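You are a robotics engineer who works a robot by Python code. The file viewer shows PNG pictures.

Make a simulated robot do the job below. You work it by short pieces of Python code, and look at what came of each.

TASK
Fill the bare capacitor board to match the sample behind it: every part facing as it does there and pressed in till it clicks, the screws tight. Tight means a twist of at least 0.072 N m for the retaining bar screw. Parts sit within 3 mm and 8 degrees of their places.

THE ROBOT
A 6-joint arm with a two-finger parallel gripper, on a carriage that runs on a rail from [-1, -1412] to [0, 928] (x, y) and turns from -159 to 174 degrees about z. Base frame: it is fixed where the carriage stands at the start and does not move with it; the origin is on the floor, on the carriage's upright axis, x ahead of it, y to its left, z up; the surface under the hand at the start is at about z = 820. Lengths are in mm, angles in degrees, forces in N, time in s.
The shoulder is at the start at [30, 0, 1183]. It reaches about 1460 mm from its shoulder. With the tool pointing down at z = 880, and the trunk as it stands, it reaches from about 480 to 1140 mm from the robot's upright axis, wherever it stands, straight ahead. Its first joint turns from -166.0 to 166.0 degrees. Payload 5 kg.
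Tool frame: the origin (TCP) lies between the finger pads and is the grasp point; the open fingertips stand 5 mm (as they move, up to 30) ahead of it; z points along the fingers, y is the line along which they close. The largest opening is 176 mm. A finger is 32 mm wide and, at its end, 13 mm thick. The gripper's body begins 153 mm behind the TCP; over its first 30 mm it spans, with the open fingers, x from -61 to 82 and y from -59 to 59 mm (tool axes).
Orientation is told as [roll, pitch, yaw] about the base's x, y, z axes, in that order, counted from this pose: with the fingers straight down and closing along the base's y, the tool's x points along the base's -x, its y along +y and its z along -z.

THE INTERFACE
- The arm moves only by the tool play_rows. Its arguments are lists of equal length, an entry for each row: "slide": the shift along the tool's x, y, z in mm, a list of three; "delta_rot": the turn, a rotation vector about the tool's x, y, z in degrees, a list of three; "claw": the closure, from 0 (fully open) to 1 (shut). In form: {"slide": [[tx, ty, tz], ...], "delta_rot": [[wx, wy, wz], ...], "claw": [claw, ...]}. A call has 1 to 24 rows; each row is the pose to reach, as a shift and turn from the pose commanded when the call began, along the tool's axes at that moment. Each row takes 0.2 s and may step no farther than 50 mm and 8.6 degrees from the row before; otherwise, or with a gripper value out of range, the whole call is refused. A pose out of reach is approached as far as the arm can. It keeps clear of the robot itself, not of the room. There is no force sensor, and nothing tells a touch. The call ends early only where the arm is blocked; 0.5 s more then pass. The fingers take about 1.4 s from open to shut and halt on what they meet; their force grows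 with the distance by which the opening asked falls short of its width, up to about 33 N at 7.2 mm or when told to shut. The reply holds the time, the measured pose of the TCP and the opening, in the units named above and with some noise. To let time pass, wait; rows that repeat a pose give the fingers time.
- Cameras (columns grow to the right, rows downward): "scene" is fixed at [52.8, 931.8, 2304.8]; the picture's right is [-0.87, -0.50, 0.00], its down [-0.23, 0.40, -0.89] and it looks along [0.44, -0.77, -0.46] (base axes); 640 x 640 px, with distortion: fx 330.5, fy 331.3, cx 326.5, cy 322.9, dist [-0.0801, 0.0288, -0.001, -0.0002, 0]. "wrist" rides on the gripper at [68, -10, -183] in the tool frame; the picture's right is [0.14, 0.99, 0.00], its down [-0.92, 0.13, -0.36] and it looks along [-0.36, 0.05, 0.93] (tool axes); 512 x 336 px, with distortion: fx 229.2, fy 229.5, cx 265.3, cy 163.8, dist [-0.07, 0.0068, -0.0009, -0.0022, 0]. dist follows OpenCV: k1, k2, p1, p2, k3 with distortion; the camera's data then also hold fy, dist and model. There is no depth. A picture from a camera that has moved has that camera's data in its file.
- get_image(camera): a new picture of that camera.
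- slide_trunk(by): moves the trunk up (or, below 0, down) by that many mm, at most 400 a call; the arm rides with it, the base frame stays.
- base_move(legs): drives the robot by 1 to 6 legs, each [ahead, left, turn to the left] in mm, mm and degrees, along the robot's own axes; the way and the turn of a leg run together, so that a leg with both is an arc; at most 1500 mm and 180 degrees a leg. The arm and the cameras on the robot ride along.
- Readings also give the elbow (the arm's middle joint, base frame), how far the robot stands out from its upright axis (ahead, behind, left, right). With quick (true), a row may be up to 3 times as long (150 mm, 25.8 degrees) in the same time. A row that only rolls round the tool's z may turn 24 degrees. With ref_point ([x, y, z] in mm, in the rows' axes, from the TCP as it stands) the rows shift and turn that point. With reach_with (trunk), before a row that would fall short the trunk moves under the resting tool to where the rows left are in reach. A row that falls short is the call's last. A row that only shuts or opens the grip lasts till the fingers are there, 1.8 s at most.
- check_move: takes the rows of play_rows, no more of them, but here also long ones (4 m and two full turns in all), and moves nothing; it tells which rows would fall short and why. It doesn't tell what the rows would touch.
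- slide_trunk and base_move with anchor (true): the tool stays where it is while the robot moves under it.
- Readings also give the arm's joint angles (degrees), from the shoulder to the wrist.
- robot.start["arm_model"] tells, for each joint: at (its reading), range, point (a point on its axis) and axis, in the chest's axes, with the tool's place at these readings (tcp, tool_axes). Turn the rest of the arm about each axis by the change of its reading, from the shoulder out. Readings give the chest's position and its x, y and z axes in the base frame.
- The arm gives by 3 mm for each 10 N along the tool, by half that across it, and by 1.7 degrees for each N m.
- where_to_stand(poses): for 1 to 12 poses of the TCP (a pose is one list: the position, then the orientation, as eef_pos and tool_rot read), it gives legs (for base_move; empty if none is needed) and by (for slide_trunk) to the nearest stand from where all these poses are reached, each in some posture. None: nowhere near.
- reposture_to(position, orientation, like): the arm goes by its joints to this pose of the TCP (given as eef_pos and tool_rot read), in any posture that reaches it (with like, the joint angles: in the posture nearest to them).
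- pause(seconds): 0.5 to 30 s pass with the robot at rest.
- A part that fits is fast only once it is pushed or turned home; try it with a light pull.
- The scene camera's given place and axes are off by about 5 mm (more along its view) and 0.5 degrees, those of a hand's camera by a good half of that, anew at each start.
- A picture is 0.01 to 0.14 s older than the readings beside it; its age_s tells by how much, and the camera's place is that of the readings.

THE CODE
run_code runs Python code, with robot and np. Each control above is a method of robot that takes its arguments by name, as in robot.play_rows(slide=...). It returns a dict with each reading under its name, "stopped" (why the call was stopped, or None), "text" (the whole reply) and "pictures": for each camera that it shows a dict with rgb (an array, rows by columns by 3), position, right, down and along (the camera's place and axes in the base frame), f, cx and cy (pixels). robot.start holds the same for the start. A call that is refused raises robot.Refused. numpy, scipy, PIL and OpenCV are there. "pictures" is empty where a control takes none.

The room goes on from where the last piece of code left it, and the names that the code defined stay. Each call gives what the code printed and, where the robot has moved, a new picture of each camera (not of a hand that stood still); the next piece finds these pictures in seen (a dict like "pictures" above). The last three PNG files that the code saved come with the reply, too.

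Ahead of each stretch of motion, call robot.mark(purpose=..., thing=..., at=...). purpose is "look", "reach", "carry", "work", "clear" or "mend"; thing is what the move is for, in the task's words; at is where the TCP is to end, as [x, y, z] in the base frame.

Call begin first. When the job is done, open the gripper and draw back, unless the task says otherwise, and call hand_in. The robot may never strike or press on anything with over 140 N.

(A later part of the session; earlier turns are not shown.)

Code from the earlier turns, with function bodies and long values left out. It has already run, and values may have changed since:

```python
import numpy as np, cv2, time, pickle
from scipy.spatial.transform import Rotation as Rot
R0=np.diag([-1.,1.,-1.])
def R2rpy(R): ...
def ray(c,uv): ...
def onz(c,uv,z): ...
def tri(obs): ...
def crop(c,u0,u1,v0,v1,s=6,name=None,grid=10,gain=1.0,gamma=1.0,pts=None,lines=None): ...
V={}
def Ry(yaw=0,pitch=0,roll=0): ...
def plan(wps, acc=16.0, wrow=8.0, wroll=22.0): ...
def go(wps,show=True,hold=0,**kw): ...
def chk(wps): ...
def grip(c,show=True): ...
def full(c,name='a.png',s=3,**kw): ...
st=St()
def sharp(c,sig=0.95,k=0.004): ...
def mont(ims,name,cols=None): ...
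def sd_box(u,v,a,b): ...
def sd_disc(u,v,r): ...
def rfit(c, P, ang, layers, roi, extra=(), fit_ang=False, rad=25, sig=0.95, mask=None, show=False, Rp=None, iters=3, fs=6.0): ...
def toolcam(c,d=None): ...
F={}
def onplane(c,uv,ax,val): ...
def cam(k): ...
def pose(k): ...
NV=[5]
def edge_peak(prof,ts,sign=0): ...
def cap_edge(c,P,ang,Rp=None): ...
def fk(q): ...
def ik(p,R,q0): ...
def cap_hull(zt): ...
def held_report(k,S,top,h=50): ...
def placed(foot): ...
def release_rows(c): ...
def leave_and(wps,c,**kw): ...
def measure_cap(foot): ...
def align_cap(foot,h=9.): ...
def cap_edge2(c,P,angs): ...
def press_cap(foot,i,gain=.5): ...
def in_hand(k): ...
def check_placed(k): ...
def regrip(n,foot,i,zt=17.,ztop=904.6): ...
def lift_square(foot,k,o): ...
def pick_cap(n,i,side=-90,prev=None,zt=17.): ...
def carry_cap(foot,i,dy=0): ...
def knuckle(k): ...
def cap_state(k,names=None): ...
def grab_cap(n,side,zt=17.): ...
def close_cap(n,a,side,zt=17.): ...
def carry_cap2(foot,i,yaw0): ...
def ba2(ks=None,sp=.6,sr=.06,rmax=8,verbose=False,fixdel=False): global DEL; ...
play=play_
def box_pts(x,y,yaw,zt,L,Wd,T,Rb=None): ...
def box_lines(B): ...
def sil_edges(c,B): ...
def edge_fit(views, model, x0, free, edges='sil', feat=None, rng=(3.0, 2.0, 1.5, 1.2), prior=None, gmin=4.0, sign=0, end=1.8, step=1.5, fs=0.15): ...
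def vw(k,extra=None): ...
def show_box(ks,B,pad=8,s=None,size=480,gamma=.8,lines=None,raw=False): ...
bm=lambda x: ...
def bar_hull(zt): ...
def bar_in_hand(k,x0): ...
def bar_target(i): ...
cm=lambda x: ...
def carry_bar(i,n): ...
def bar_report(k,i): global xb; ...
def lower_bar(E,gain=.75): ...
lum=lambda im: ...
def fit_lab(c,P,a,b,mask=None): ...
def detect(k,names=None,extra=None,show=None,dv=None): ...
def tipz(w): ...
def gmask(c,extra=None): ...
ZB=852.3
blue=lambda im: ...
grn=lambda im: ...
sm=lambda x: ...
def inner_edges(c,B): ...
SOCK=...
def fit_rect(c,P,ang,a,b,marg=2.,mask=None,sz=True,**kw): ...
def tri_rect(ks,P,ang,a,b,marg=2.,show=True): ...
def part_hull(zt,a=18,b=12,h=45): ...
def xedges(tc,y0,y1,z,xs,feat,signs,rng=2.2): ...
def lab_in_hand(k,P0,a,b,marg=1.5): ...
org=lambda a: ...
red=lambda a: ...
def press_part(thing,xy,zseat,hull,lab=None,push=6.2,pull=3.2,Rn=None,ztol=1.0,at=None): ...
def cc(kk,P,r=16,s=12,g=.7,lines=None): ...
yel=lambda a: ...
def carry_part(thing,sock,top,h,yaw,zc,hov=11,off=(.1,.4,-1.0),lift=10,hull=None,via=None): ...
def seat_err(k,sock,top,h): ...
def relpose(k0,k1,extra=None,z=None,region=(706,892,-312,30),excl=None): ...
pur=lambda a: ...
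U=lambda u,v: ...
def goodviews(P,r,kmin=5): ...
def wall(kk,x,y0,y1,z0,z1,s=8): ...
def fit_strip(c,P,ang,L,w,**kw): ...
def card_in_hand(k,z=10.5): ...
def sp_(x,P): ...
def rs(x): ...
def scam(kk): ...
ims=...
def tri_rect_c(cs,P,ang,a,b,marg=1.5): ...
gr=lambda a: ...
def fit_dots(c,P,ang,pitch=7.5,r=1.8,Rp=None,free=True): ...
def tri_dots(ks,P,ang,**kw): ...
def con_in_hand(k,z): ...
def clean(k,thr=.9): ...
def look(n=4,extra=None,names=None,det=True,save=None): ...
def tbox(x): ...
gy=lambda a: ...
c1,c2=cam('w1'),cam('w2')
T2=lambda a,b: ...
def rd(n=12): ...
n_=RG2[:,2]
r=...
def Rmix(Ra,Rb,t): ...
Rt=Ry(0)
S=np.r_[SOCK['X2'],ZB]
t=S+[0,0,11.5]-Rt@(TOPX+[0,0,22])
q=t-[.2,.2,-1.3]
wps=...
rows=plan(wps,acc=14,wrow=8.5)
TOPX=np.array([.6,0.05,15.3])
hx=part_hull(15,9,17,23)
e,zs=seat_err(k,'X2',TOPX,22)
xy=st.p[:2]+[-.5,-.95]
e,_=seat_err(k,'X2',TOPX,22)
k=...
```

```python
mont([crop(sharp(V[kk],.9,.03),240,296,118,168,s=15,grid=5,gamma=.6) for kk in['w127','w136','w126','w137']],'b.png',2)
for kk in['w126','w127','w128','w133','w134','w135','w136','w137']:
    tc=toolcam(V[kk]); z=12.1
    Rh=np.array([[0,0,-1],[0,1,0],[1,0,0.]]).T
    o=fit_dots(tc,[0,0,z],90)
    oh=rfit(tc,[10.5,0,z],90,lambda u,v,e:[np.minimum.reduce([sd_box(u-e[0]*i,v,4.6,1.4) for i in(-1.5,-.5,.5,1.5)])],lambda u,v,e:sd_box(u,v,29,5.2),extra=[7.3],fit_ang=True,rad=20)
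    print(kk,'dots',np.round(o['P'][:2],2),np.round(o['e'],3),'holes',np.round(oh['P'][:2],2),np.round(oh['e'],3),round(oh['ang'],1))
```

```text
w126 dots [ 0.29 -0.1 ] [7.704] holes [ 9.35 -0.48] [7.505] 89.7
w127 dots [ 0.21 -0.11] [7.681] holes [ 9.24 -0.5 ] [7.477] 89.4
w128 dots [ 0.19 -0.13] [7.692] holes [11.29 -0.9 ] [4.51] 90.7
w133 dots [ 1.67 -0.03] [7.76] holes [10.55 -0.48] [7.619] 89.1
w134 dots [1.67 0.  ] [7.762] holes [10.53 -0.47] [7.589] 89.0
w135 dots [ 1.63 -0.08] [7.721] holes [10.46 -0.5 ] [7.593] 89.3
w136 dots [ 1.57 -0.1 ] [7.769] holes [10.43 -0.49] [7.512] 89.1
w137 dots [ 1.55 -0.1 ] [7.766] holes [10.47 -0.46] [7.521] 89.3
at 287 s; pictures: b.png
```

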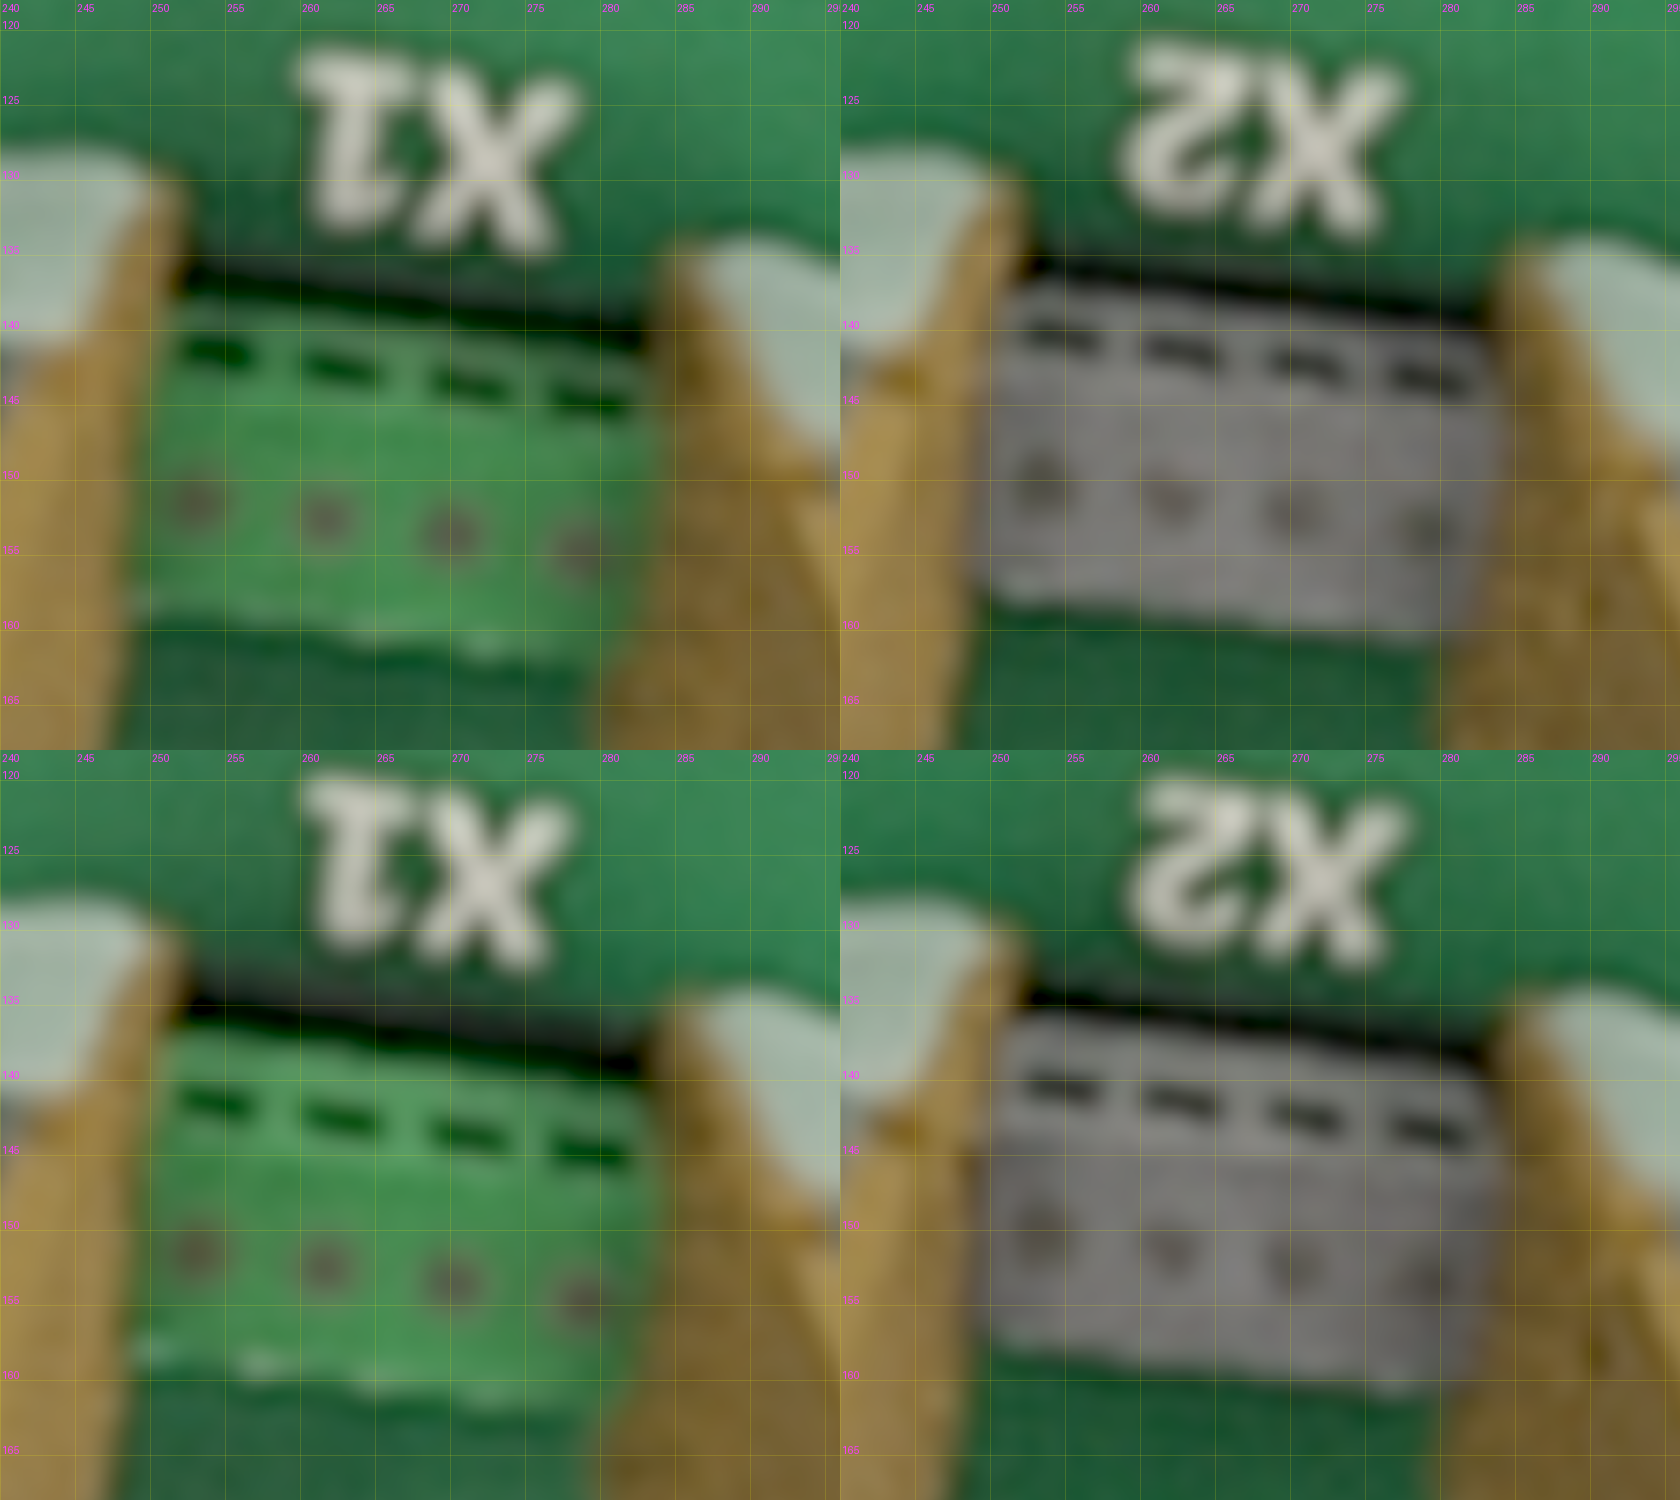

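```python
robot.mark(purpose='work',thing='grey connector',at=[738.3,-87.8,887.7])
xy=st.p[:2]+[0,-.25]
go([dict(p=np.r_[xy,879.8],v=4)],acc=4)
ex=lambda P:(P[...,0]>770)|(P[...,1]<-185)|((P[...,0]>728)&(P[...,1]>-50))
k=look(n=3,extra=hx); con_in_hand(k,13.3); d=relpose('w136',k,hx,excl=ex); z1=pose(k)[0][2]; k1=k
if z1<888.8:
    robot.mark(purpose='work',thing='grey connector (light pull)',at=[738.3,-87.8,round(z1,1)])
    go([dict(p=np.r_[xy,z1+2.4],v=5)],acc=6)
    k=look(n=3,extra=hx); con_in_hand(k,13.3); relpose(k1,k,hx,excl=ex)
```

```text
t 288.1 cmd [737.5 -87.5 879.8] [ 0.   0.  -0.5] | meas [738.7, -87.7, 889.8] [0.6, 0.0, -0.9] d [ 1.2 -0.2 10. ] w 32.1 j [-26.4, 46.7, 0.0, 101.1, 1.2, 32.0, 26.3] 
w138 n 8 dv [0.14 0.36 0.1  0.   0.01 0.  ] sd [0.13 0.13 0.2 ] rms 0.18 []
w138 tcp [738.02 -87.64 889.19] [ 0.64  0.04 -0.93] off [ 0.5  -0.14  9.39] [ 0.64  0.03 -0.43]
  dots [ 1.12 -0.1  13.3 ] 90.1 [7.77] 3.06
w136 -> w138 n 1875 motion [ 0.23 -0.22 -0.2   0.01  0.15  0.01]
at 288 s; pictures: scene, wrist
```

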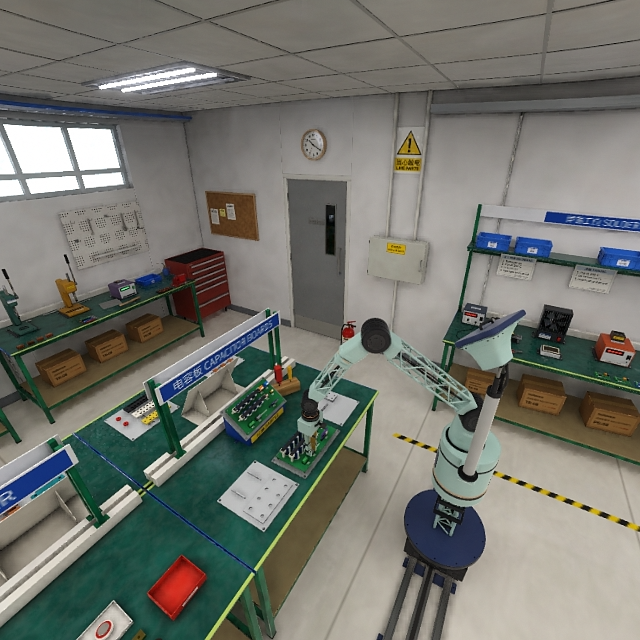

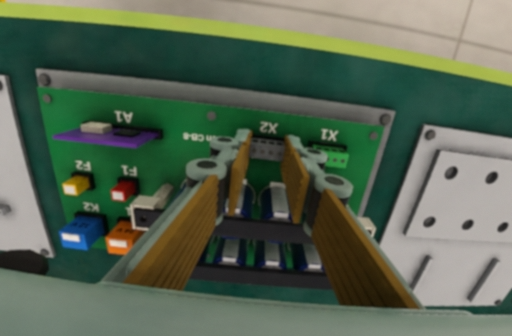

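```python
robot.mark(purpose='work',thing='grey connector (light pull)',at=[738.0,-87.6,round(z1,1)])
go([dict(p=np.r_[xy,z1+2.2],v=5)],acc=6)
k=look(n=3,extra=hx); con_in_hand(k,15.3); relpose(k1,k,hx,excl=ex)
```

```text
t 289.1 cmd [737.5 -87.5 891.4] [ 0.   0.  -0.5] | meas [738.8, -87.6, 889.9] [0.5, 0.1, -0.8] d [ 1.3 -0.1 -1.5] w 32.1 j [-26.5, 46.6, 0.0, 101.2, 1.1, 32.1, 26.4] 
w139 n 8 dv [ 0.09  0.39  0.28 -0.    0.01  0.02] sd [0.12 0.14 0.2 ] rms 0.14 []
w139 tcp [738.02 -87.6  889.37] [ 0.54  0.11 -0.83] off [ 0.5  -0.1  -2.02] [ 0.54  0.11 -0.33]
  dots [ 0.49  0.05 15.3 ] 89.24 [7.83] 3.36
w138 -> w139 n 1827 motion [-0.03  0.04  0.12 -0.11 -0.    0.09]
at 289 s; pictures: scene, wrist
```

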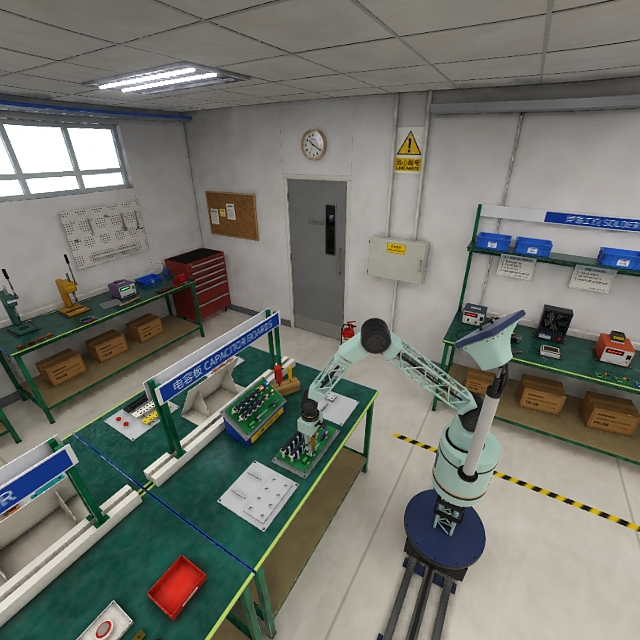

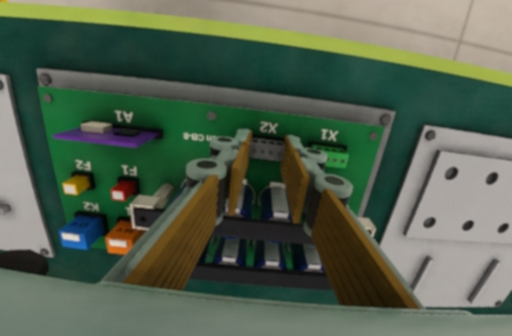

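```python
dred=lambda a:a[...,0]-a[...,1]
def dbox(x):
    Rb=Rot.from_euler('xy',[x[4],x[5]],degrees=True).as_matrix()@Rot.from_euler('z',x[2],degrees=True).as_matrix()
    top=np.array([x[0],x[1],x[3]])+Rb[:,2]*x[8]
    return box_pts(top[0],top[1],0,top[2],x[6],x[7],x[8],Rb=Rb)
print(onplane if False else '', [np.round(onz(c2,[22.3,152],z),1) for z in(1060,1070,1080)])
xd=np.array([1207.6,-429.5,60,942.5,0,0,40,38,128])
xd,r=edge_fit([vw('w1'),vw('w2')],dbox,xd,[0,1,2,3,6,7,8],edges='sil',feat=dred,sign=-1,gmin=8,rng=(4,3,2,1.5)); print(np.round(xd,2),r)
xd2,r=edge_fit([vw('w1'),vw('w2')],dbox,xd,[0,1,2,3,4,5,6,7,8],edges='sil',feat=dred,sign=-1,gmin=8,rng=(2,1.5)); print(np.round(xd2,2),r)
ims=show_box(['w1','w2'],dbox(xd2),size=800,pad=20)
mont(ims,'a.png',2)
```

```text
[array([1192., -409., 1060.]), array([1180.1, -393. , 1070. ]), array([1168.3, -377. , 1080. ])]
Traceback (most recent call last):
  File "code153", line 8, in <module>
    xd,r=edge_fit([vw('w1'),vw('w2')],dbox,xd,[0,1,2,3,6,7,8],edges='sil',feat=dred,sign=-1,gmin=8,rng=(4,3,2,1.5)); print(np.round(xd,2),r)
         ~~~~~~~~^^^^^^^^^^^^^^^^^^^^^^^^^^^^^^^^^^^^^^^^^^^^^^^^^^^^^^^^^^^^^^^^^^^^^^^^^^^^^^^^^^^^^^^^^^^^^^^^^^
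ValueError: need at least one array to concatenate
at 289 s; pictures: none, as the robot has not moved
```

```python
xd=np.array([1207.6,-429.5,60,942.5,0,0,40,37,104])
mont(show_box(['w1','w2'],dbox(xd),size=800,pad=20),'b.png',2)
xd,r=edge_fit([vw('w1'),vw('w2')],dbox,xd,[0,1,2,3,6,7,8],edges='sil',feat=dred,sign=-1,gmin=8,rng=(4,3,2,1.5),prior={0:(1207.6,2),1:(-429.5,2),3:(942.5,2),6:(40,3),7:(37,3),8:(104,3)}); print(np.round(xd,2),r)
mont(show_box(['w1','w2'],dbox(xd),size=800,pad=20),'a.png',2)
```

```text
[1207.89 -428.51   60.92  942.52    0.      0.     39.09   39.18  102.49] [(62, 0.23, 0.1), (93, 0.21, -0.06)]
at 289 s; pictures: b.png, a.png
```

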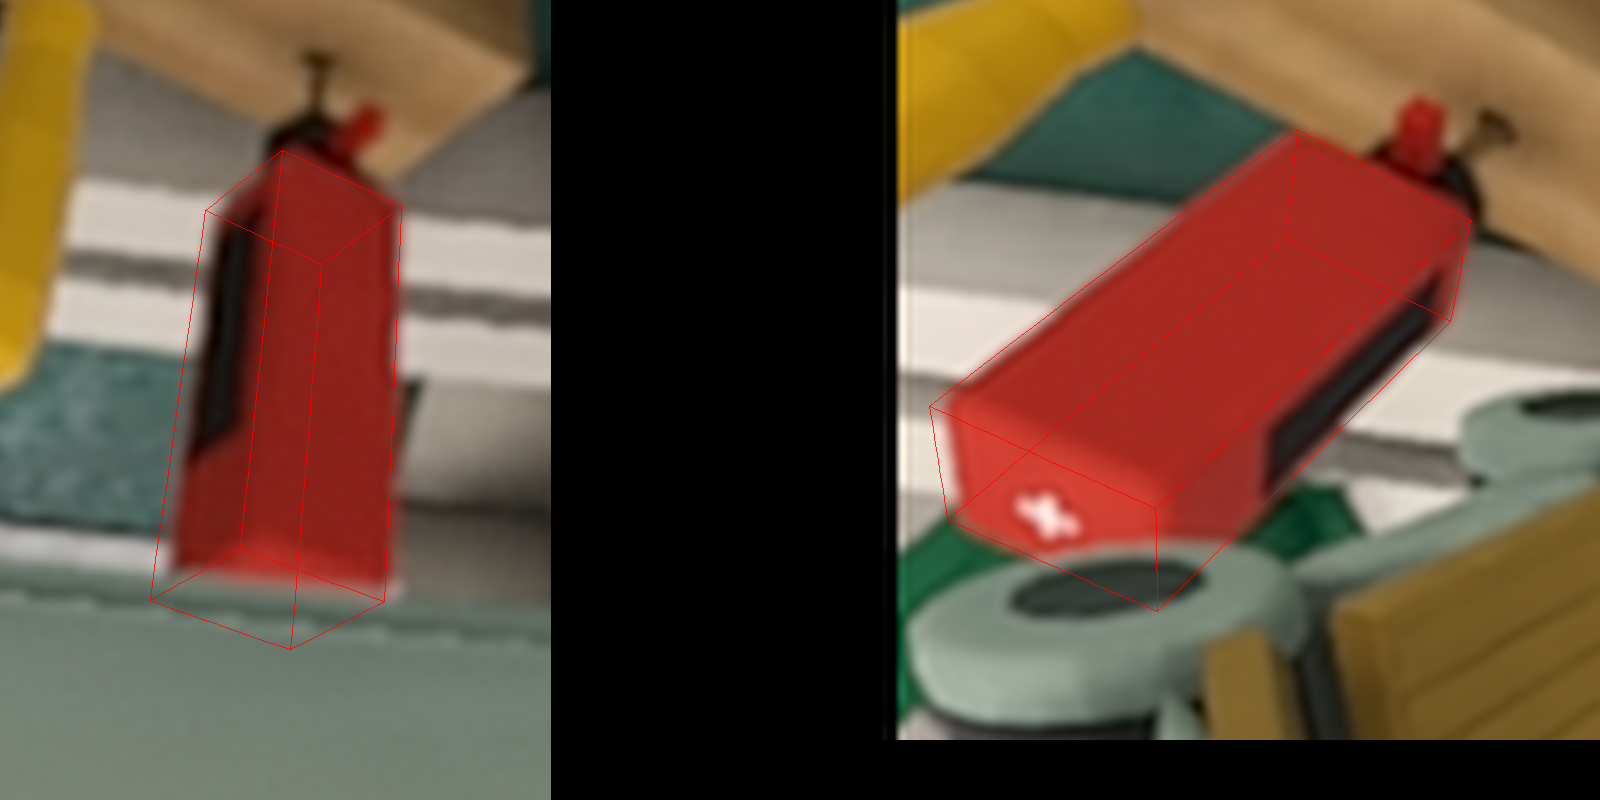

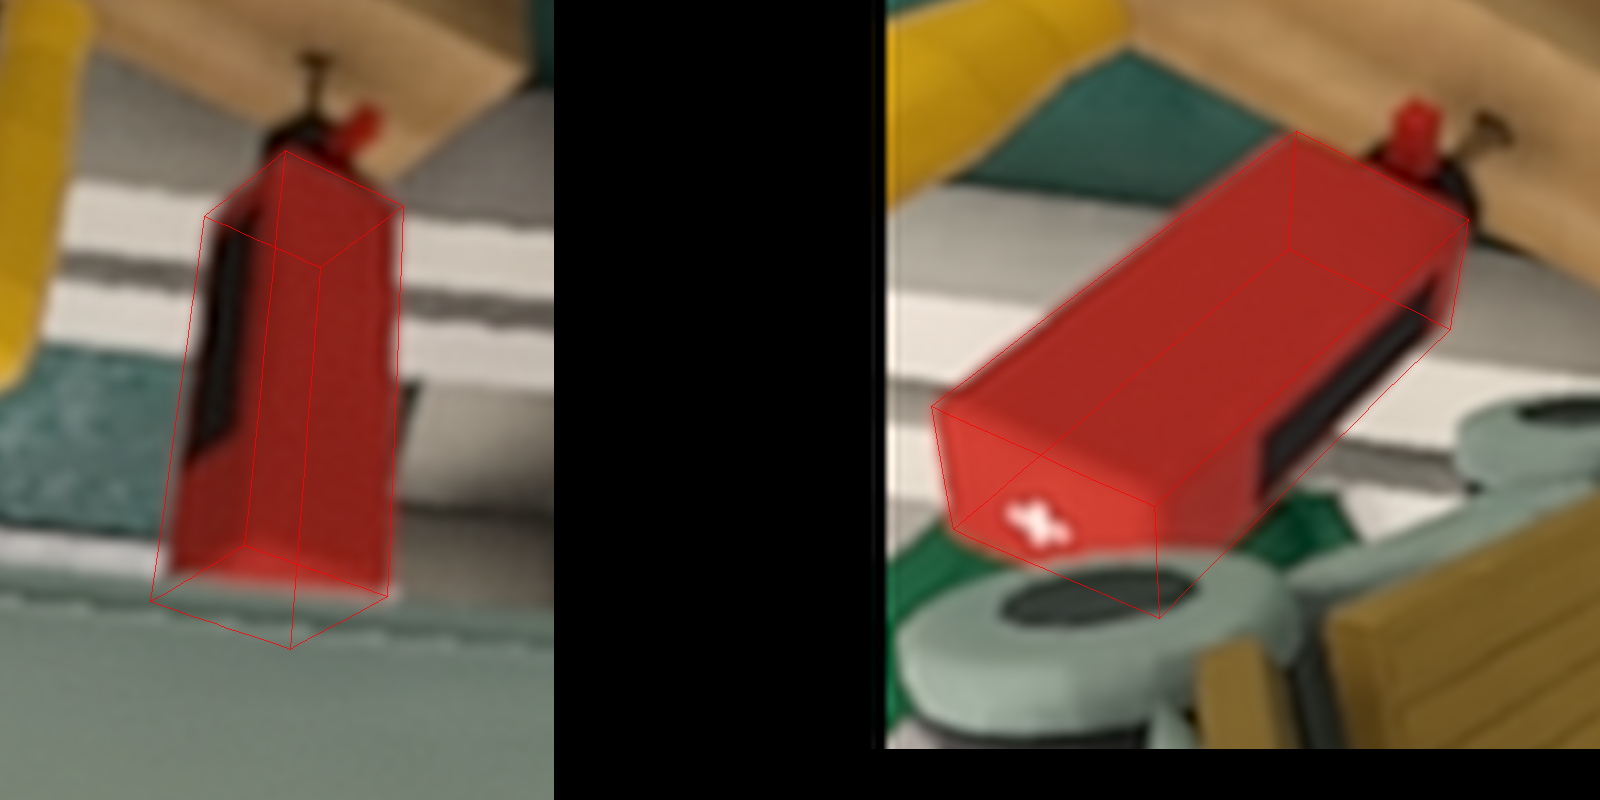

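```python
xd2,r=edge_fit([vw('w1'),vw('w2')],dbox,xd,[0,1,2,3,4,5,6,7,8],edges='sil',feat=dred,sign=-1,gmin=8,rng=(3,2.5,2,1.5),prior={0:(1207.6,3),1:(-429.5,3),3:(942.5,2),6:(39,3),7:(37,4),8:(102,4),4:(0,3),5:(0,3)}); print(np.round(xd2,2),r)
mont(show_box(['w1','w2'],dbox(xd2),size=800,pad=20),'a.png',2)
Rb=Rot.from_euler('xy',xd2[4:6],degrees=True).as_matrix()@Rot.from_euler('z',xd2[2],degrees=True).as_matrix(); b0=xd2[[0,1,3]]
def hit(c,uv,P,n): v=ray(c,np.array(uv,float)); return c['position']+v*((P-c['position'])@n)/(v@n)
for nm,c,uv,sg in[('panel top w1',c1,(243.5,277),-1),('panel bot w1',c1,(246,247.5),-1),('panel top w2',c2,(56.3,139),1),('panel bot w2',c2,(83,114),1)]:
    print(nm,np.round(Rb.T@(hit(c,uv,b0+Rb[:,0]*sg*xd2[6]/2,Rb[:,0])-b0),1))
print('plus',np.round(Rb.T@(hit(c2,(22.3,152),b0+Rb[:,2]*xd2[8],Rb[:,2])-b0),1), 'hole',np.round(Rb.T@(np.array([1207.6,-429.5,892.3])-b0),1))
```

```text
[ 1.20833e+03 -4.30700e+02  6.23800e+01  9.40630e+02 -2.11000e+00
 -2.00000e-01  4.01900e+01  3.80100e+01  1.04830e+02] [(62, 0.28, 0.17), (94, 0.13, -0.05)]
panel top w1 [-20.1   9.8  73.1]
panel bot w1 [-20.1  11.   13.3]
panel top w2 [20.1 11.6 76.5]
panel bot w2 [20.1  8.8 12.2]
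plus [ -4.1  -3.4 104.8] hole [  2.2   2.2 -48.2]
at 289 s; pictures: a.png
```

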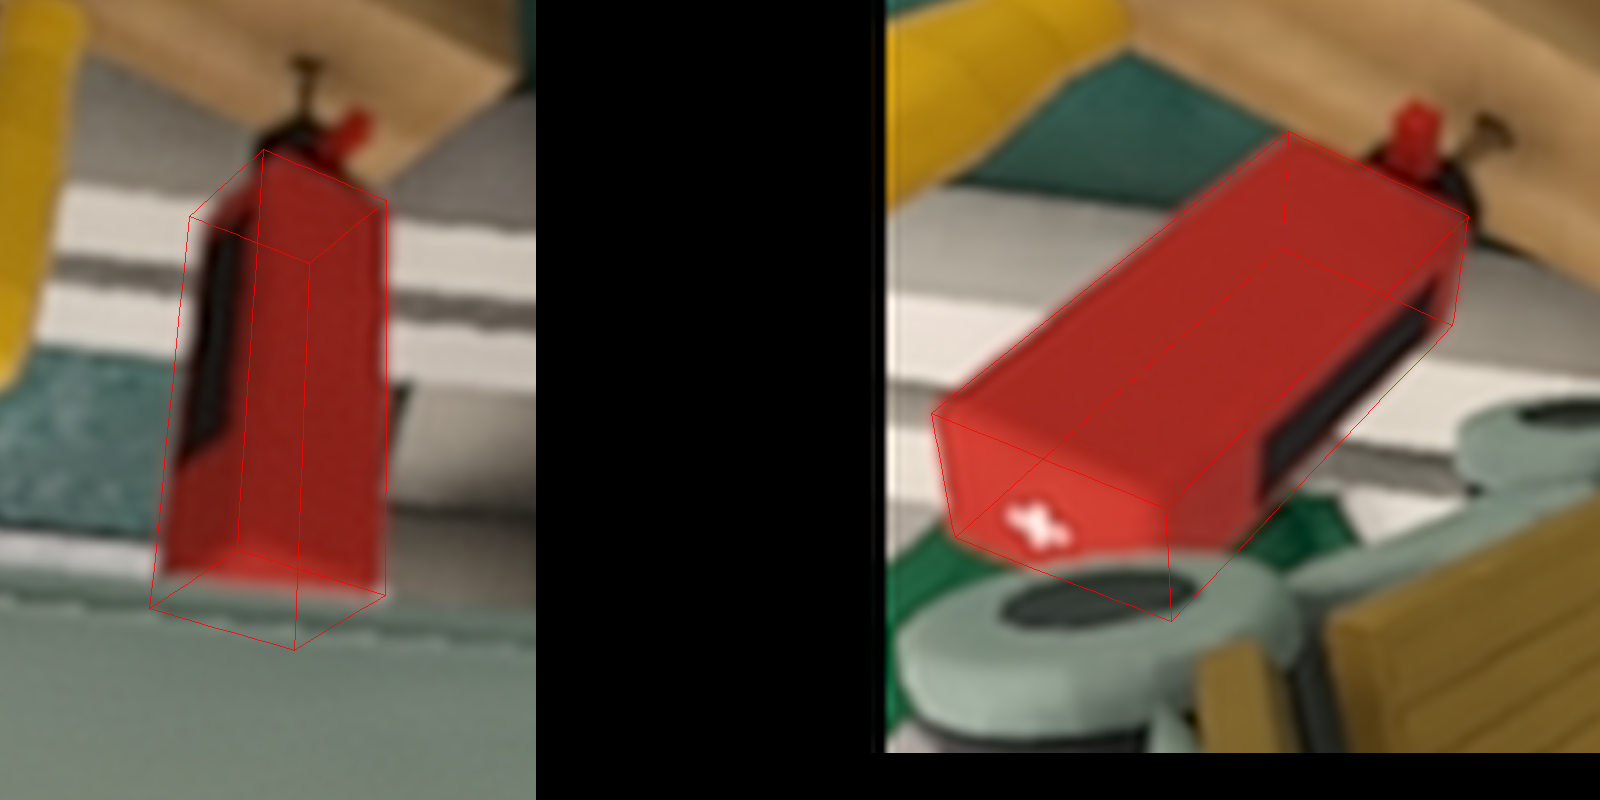

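```python
def Rl(yaw,th): return Rot.from_euler('z',yaw,degrees=True).as_matrix()@Rot.from_euler('y',-th,degrees=True).as_matrix()@R0
print(np.round(Rl(0,30),2),np.round(R2rpy(Rl(-29,30)),1))
print(np.round(ik(st.p,st.R,[-26,46,101,1,32,26]),1))
HOLES={n:F[n]['P'].copy() for n in['post00','post10','post01','post11']}; print(HOLES)
for th in(20,30):
  for yaw in(-29,0,25):
    print('th',th,'yaw',yaw)
    for nm,P in[('block',[1207.6,-429.5,985]),('block up',[1207.6,-429.5,1075]),('holder',[885,-560,995]),('h00',[798,-186,1065]),('h11',[854,5,1065]),('h11up',[854,5,1110])]:
        if nm.startswith('block') and yaw!=-29: continue
        q=ik(np.array(P,float),Rl(yaw,th),[-np.degrees(np.arctan2(P[1]+443,P[0])),40,90,0,25,0]); print('   ',nm,np.round(q,0),round(np.linalg.norm(fk(q)[0]-P),1))
```

```text
[[-0.87  0.    0.5 ]
 [ 0.    1.    0.  ]
 [-0.5   0.   -0.87]] [  0. -30. -29.]
[-26.7  46.5 101.2  -0.   32.3  27.2]
{'post00': array([ 798.51631405, -186.50193811,  902.45837467]), 'post10': array([ 854.52943933, -186.51137321,  902.44533486]), 'post01': array([798.77626002,   5.41789648, 902.38481561]), 'post11': array([854.73010691,   5.43433868, 902.46897658])}
th 20 yaw -29
    block [ -4.  67.  40. -13.  57.  38.] 0.0
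    block up [ -4.  65.  34. -12.  65.  36.] 0.0
    holder [  5.  39. 105. -25.  20.  47.] 0.0
    h00 [-25.  33. 106. -31.  33.  79.] 0.0
    h11 [-35.  43.  84. -25.  47.  80.] 0.0
    h11up [-35.  41.  82. -24.  50.  78.] 0.0
th 20 yaw 0
    holder [  9.  39. 106.  11.  16. -19.] 0.0
    h00 [-21.  31. 110. -20.  21.  39.] 0.0
    h11 [-32.  40.  91. -19.  34.  47.] 0.0
    h11up [-32.  38.  89. -17.  38.  45.] 0.0
th 20 yaw 25
    holder [ 12.  40. 103.  30.  24. -64.] 0.0
    h00 [-17.  31. 111.   8.  19. -15.] 0.0
    h11 [-29.  39.  93.  -3.  28.   6.] 0.0
    h11up [-29.  37.  91.  -3.  32.   6.] 0.0
th 30 yaw -29
    block [ -5.  62.  55. -26.  41.  51.] 0.0
    block up [ -5.  59.  51. -23.  47.  46.] 0.0
    holder [  3.  38. 112. -78.  13. 101.] 0.0
    h00 [-28.  33. 110. -54.  31. 104.] 0.0
    h11 [-38.  43.  88. -41.  44.  96.] 0.0
    h11up [-38.  41.  86. -39.  47.  92.] 0.0
th 30 yaw 0
    holder [ 10.  37. 114. -84.  -5.  75.] 0.0
    h00 [-23.  30. 117. -68.  12.  87.] 0.0
    h11 [-34.  38.  98. -44.  24.  72.] 0.0
    h11up [-34.  36.  96. -38.  27.  65.] 0.0
th 30 yaw 25
    holder [  15.   39.  109.   68.   20. -103.] 0.0
    h00 [-17.  29. 119.  61.   5. -68.] 0.0
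    h11 [-29.  37. 102. -11.  12.  14.] 0.0
    h11up [-29.  34. 100.  -8.  16.  11.] 0.0
at 289 s; pictures: none, as the robot has not moved
```

```python
for th in(25,30):
  for yaw in(-60,-75,-90):
    print('th',th,'yaw',yaw)
    for nm,P in[('holder',[885,-560,995]),('holder up',[865,-543,1060]),('h00',[798,-186,1065]),('h11',[854,5,1065]),('h01',[798,5,1065])]:
        q=ik(np.array(P,float),Rl(yaw,th),[-np.degrees(np.arctan2(P[1]+443,P[0])),40,90,-35,45,100]); print('   ',nm,np.round(q,0),round(np.linalg.norm(fk(q)[0]-P),1))
```

```text
th 25 yaw -60
    holder [ -0.  41. 101. -44.  32.  97.] 0.0
    holder up [ -2.  36. 102. -39.  36.  93.] 0.0
    h00 [-29.  38.  98. -34.  49. 112.] 0.0
    h11 [-37.  49.  72. -28.  65. 111.] 0.0
    h01 [-39.  45.  81. -28.  61. 115.] 0.0
th 25 yaw -75
    holder [ -1.  43.  96. -39.  41. 106.] 0.0
    holder up [ -3.  38.  97. -36.  45. 104.] 0.0
    h00 [-28.  40.  92. -29.  57. 121.] 0.0
    h11 [-37.  52.  65. -24.  74. 121.] 0.0
    h01 [-39.  48.  74. -24.  70. 125.] 0.0
th 25 yaw -90
    holder [ -2.  46.  90. -34.  50. 115.] 0.0
    holder up [ -3.  41.  92. -32.  53. 113.] 0.0
    h00 [-27.  43.  87. -25.  65. 131.] 0.0
    h11 [-36.  56.  57. -20.  82. 131.] 0.0
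    h01 [-37.  51.  68. -20.  78. 135.] 0.0
th 30 yaw -60
    holder [ -2.  41. 103. -55.  33. 109.] 0.0
    holder up [ -3.  36. 104. -50.  36. 104.] 0.0
    h00 [-30.  38.  98. -40.  51. 118.] 0.0
    h11 [-39.  50.  72. -33.  66. 114.] 0.0
    h01 [-41.  46.  80. -33.  64. 119.] 0.0
th 30 yaw -75
    holder [ -3.  44.  97. -47.  42. 114.] 0.0
    holder up [ -4.  39.  98. -43.  46. 111.] 0.0
    h00 [-30.  41.  92. -34.  60. 126.] 0.0
    h11 [-38.  54.  63. -28.  77. 123.] 0.0
    h01 [-40.  50.  73. -28.  73. 127.] 0.0
th 30 yaw -90
    holder [ -3.  47.  90. -39.  52. 120.] 0.0
    holder up [ -5.  42.  92. -37.  55. 119.] 0.0
    h00 [-29.  44.  85. -28.  69. 133.] 0.0
    h11 [-37.  58.  54. -24.  87. 132.] 0.0
    h01 [-39.  53.  65. -23.  82. 136.] 0.0
at 289 s; pictures: none, as the robot has not moved
```

```python
x,y=st.p[:2]
robot.mark(purpose='clear',thing='grey connector',at=[738.0,-87.6,920]); grip(.778,show=False)
R=Rl(-29,30); TD=np.array([1207.8,-429.3,990.]); q=TD-R[:,2]*110
robot.mark(purpose='reach',thing='red screwdriver',at=TD.tolist())
wps=[dict(p=[x,y,908],v=7,r=1),dict(p=[x,y,985],r=45,v=32),dict(p=q,R=R,claw=.69,at=.1)]
chk(wps); go(wps,acc=12)
k=look(n=6); kd0=k; full(sharp(cam(k),.9,.03),'a.png',gamma=.85)
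mont(show_box([k],dbox(xd),size=800,pad=30)+show_box([k],dbox(xd),size=800,pad=30,raw=True),'b.png',2)
```

```text
19 rows: every row is in reach
t 295.0 cmd [1159.7 -402.6 1085.3] [  0. -30. -29.] | meas [1157.9, -403.7, 1085.6] [-0.1, -29.7, -28.8] d [-1.8 -1.1  0.3] w 54.9 j [-7.0, 53.2, 0.0, 62.1, -25.3, 42.8, 51.2] 
w140 tcp [1157.72 -402.69 1085.06] [ -0.18 -29.61 -28.86] off [-1.97 -0.06 -0.21] [0.05 0.41 0.05]
at 295 s; pictures: scene, wrist, a.png, b.png
```

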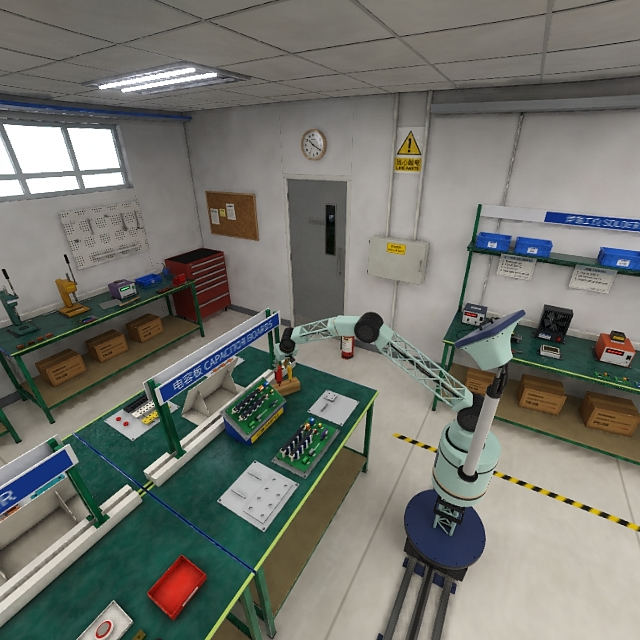

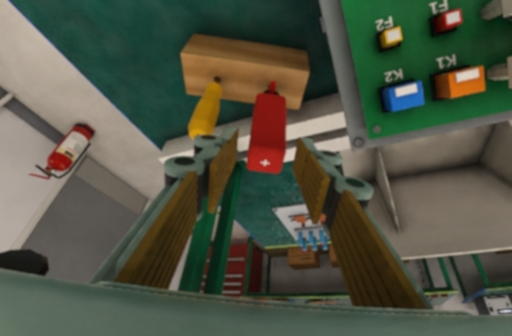

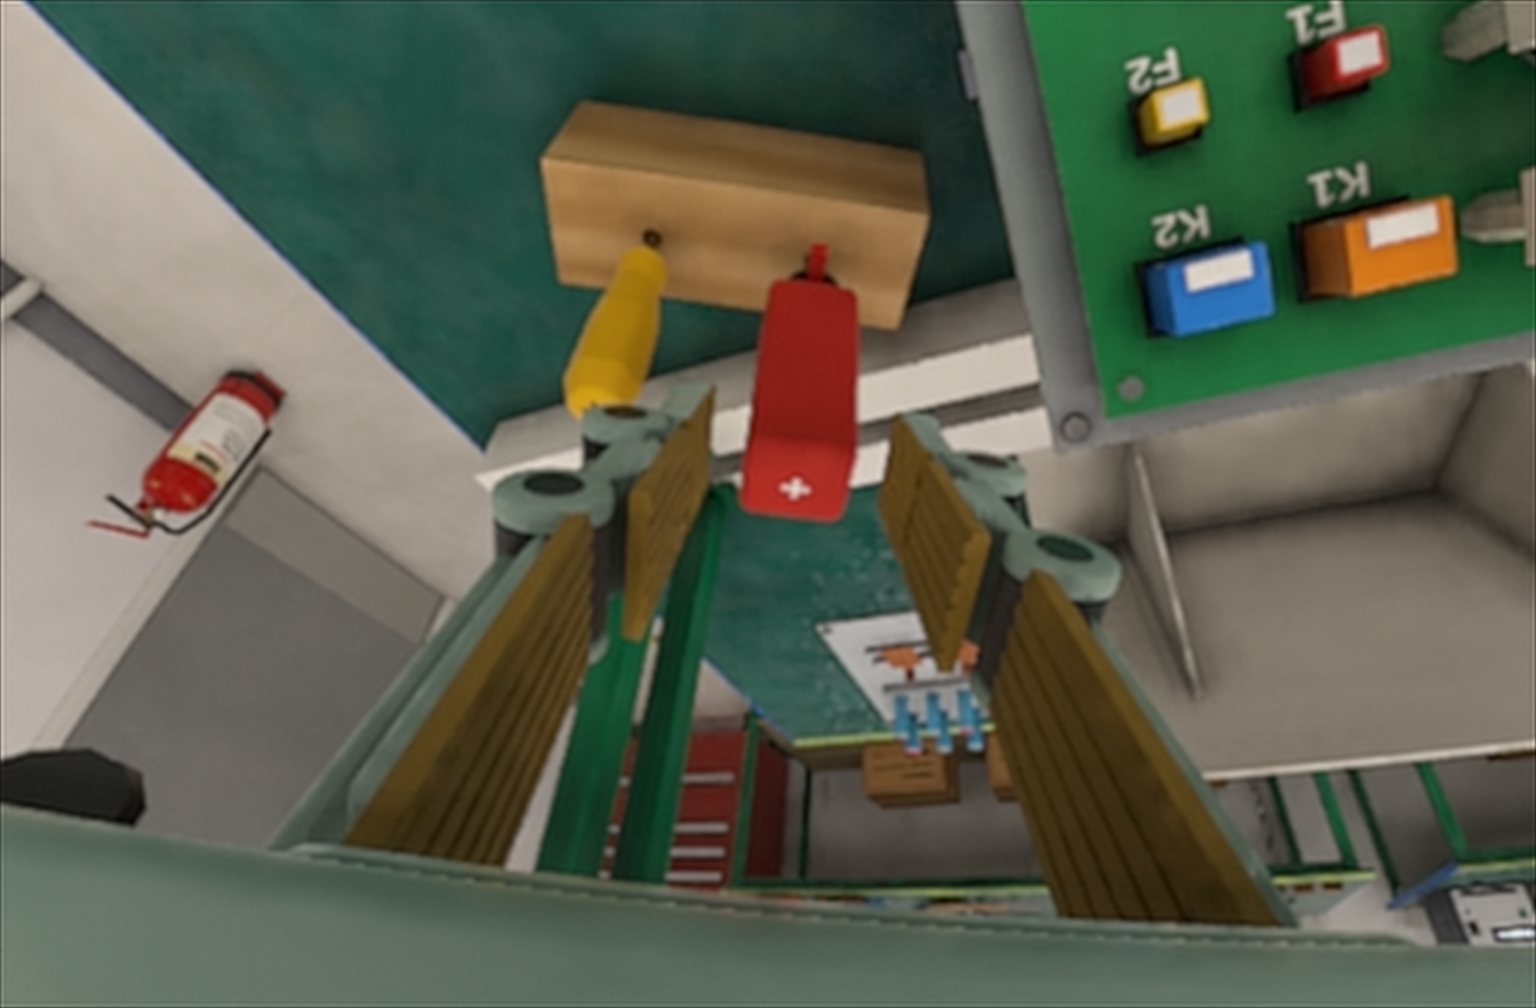

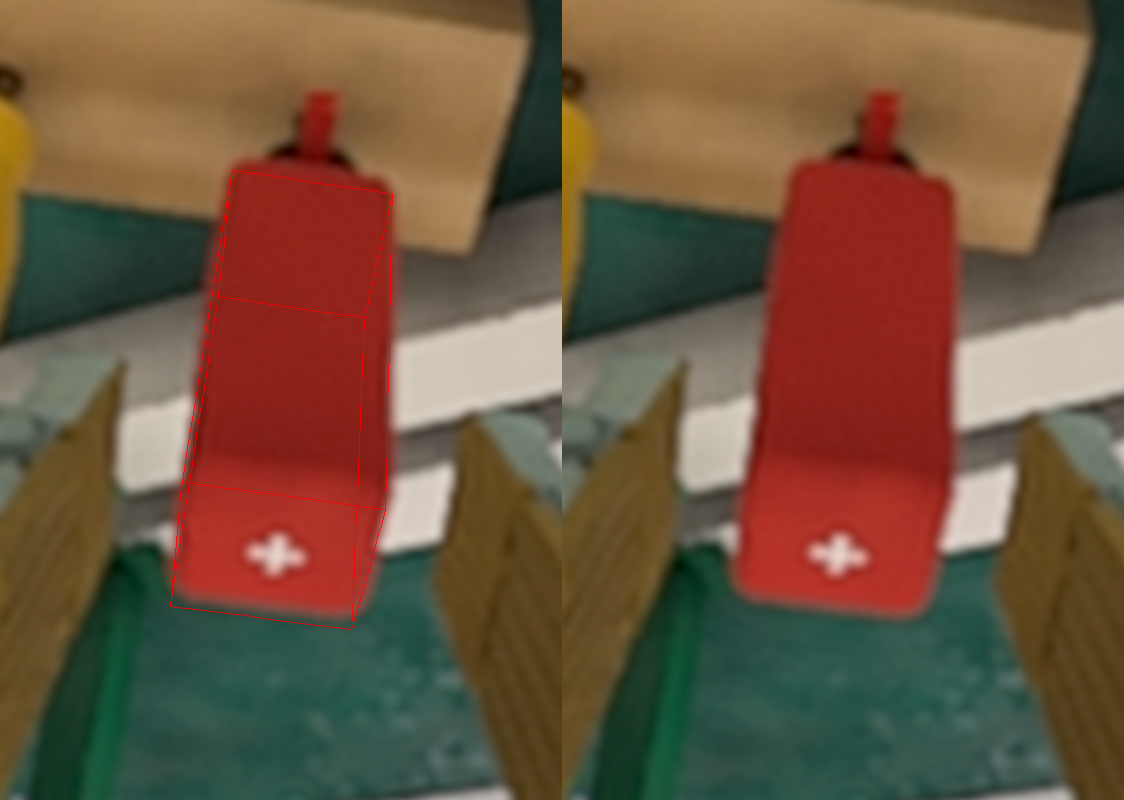

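```python
c3=cam(kd0)
def fit_plus(c,P,ang,Rp=None): return rfit(c,P,ang,lambda u,v,e:[np.minimum(sd_box(u,v,e[0],2.4),sd_box(u,v,2.4,e[0]))],lambda u,v,e:sd_disc(u,v,10),extra=[11.5],fit_ang=True,rad=14,Rp=Rp)
P=np.array([1207.8,-429,1045.])
for it in range(3):
    os_=[fit_plus(c,P,61) for c in(c2,c3)]; P,e=tri([(c,o['uv']) for c,o in zip((c2,c3),os_)])
print('plus',np.round(P,2),[round(o['ang'],1) for o in os_],[o['e'] for o in os_],e); PLUS=P.copy()
T3=lambda a,b,d:tri([(c,np.array(uv,float)) for c,uv in((c1,a),(c2,b),(c3,d)) if uv is not None])
for n,a,b,d in[('hole yel',(221.2,212),(40.2,65),U(652,238)),('top near -y',(207.3,190.8),(4.3,26.3),U(541,156)),('top far -y',(191.3,209.5),(7.3,64.3),U(558,283)),('bot near -y',(214.7,168.5),(39.7,14.3),U(583,100)),('top far +y',(264.5,244),(118,121),U(897,330)),('top near +y',(283,230),None,U(930,213)),('flag end',(261.3,236),(80.3,89.5),U(820,249))]:
    P,r=T3(a,b,d); print(n,np.round(P,1),np.abs(r).max())
mont([crop(sharp(c3,.9,.02),250,295,72,112,s=18,grid=5,gamma=.7,pts=[[1207.6,-429.5,892.3]])],'a.png',1)
```

```text
plus [1203.72 -425.33 1048.88] [np.float64(63.5), np.float64(60.2)] [array([10.78553389]), array([11.10171505])] [array([ 0.07, -0.8 ]), array([0.24, 0.87])]
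hole yel [1165.2 -503.   892.1] 1.18
top near -y [1108.  -530.9  892.7] 1.38
top far -y [1170.4 -567.2  891.6] 0.73
bot near -y [1108.7 -531.8  820.4] 0.96
top far +y [1261.5 -398.9  892.7] 0.6
top near +y [1198.1 -364.8  893.9] 0.59
flag end [1179.6 -413.7  929.9] 1.09
at 295 s; pictures: a.png
```

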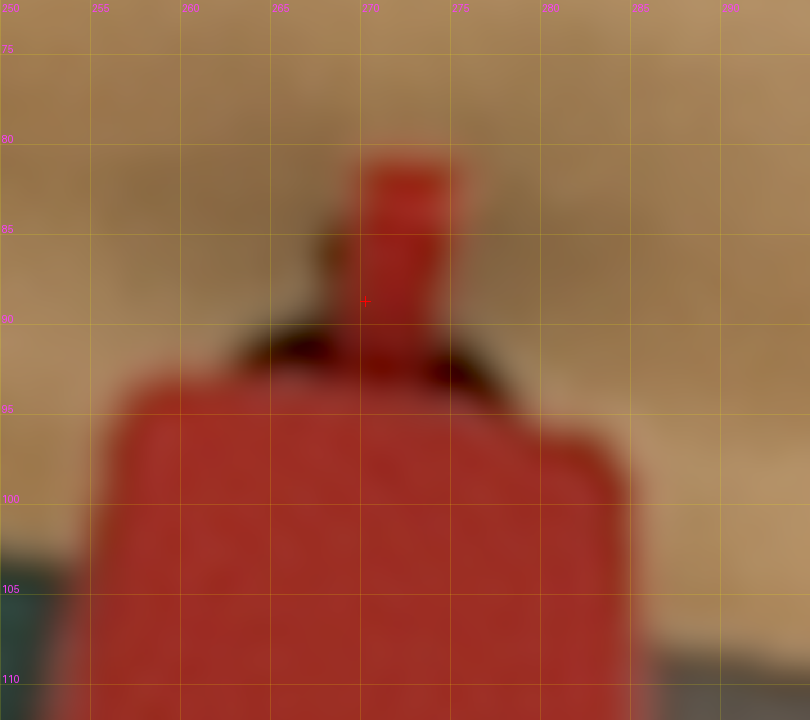

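```python
BC={'n-':U(541,156),'f-':U(558,283),'f+':U(897,330),'n+':U(930,213)}
Cs={n:onz(c3,uv,892.5) for n,uv in BC.items()}; cen=np.mean(list(Cs.values()),0); ax=(Cs['n+']+Cs['f+']-Cs['n-']-Cs['f-']); Lb=np.linalg.norm(ax)/2; ax/=np.linalg.norm(ax)
hy=onz(c3,U(652,238),892.5); hr=2*cen-hy; print(np.round(cen,1),Lb,np.degrees(np.arctan2(ax[1],ax[0])),np.round(hy,1),np.round(hr,1))
p,Rm=pose(kd0); top=onz(c3,os_[1]['uv'],1047.); print('top',top,'tool',Rm.T@(top-p),Rm.T@(hr-p))
mid=hr+(top-hr)*(990-892.5)/(1047-892.5); print(mid,Rm.T@(mid-p))
q=mid-np.array([-1.0,-.1,-.6])
go([dict(p=q,v=22)],acc=10)
k=look(n=6); kd1=k; full(sharp(cam(k),.9,.03),'a.png',gamma=.85)
```

```text
[1183.6 -464.3  892.5] 190.00437521318918 61.08681168564267 [1163.5 -501.1  892.5] [1203.7 -427.5  892.5]
top [1204.28831489 -425.98814846 1047.        ] tool [-26.42648201   2.25858361  58.7867948 ] [ 49.72496108   1.08124981 193.22041495]
[1204.07699315 -426.54136622  990.        ] [  1.66822515   1.82422745 108.38366437]
t 297.0 cmd [1205.1 -426.4  990.6] [  0. -30. -29.] | meas [1204.7, -428.5, 992.2] [-0.1, -29.7, -28.9] d [-0.4 -2.1  1.6] w 54.9 j [-5.4, 61.7, 0.0, 54.8, -25.4, 41.0, 50.2] 
w141 tcp [1204.64 -428.8   991.37] [ -0.07 -29.92 -29.07] off [-0.44 -2.36  0.77] [-0.01  0.1  -0.1 ]
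at 297 s; pictures: scene, wrist, a.png
```

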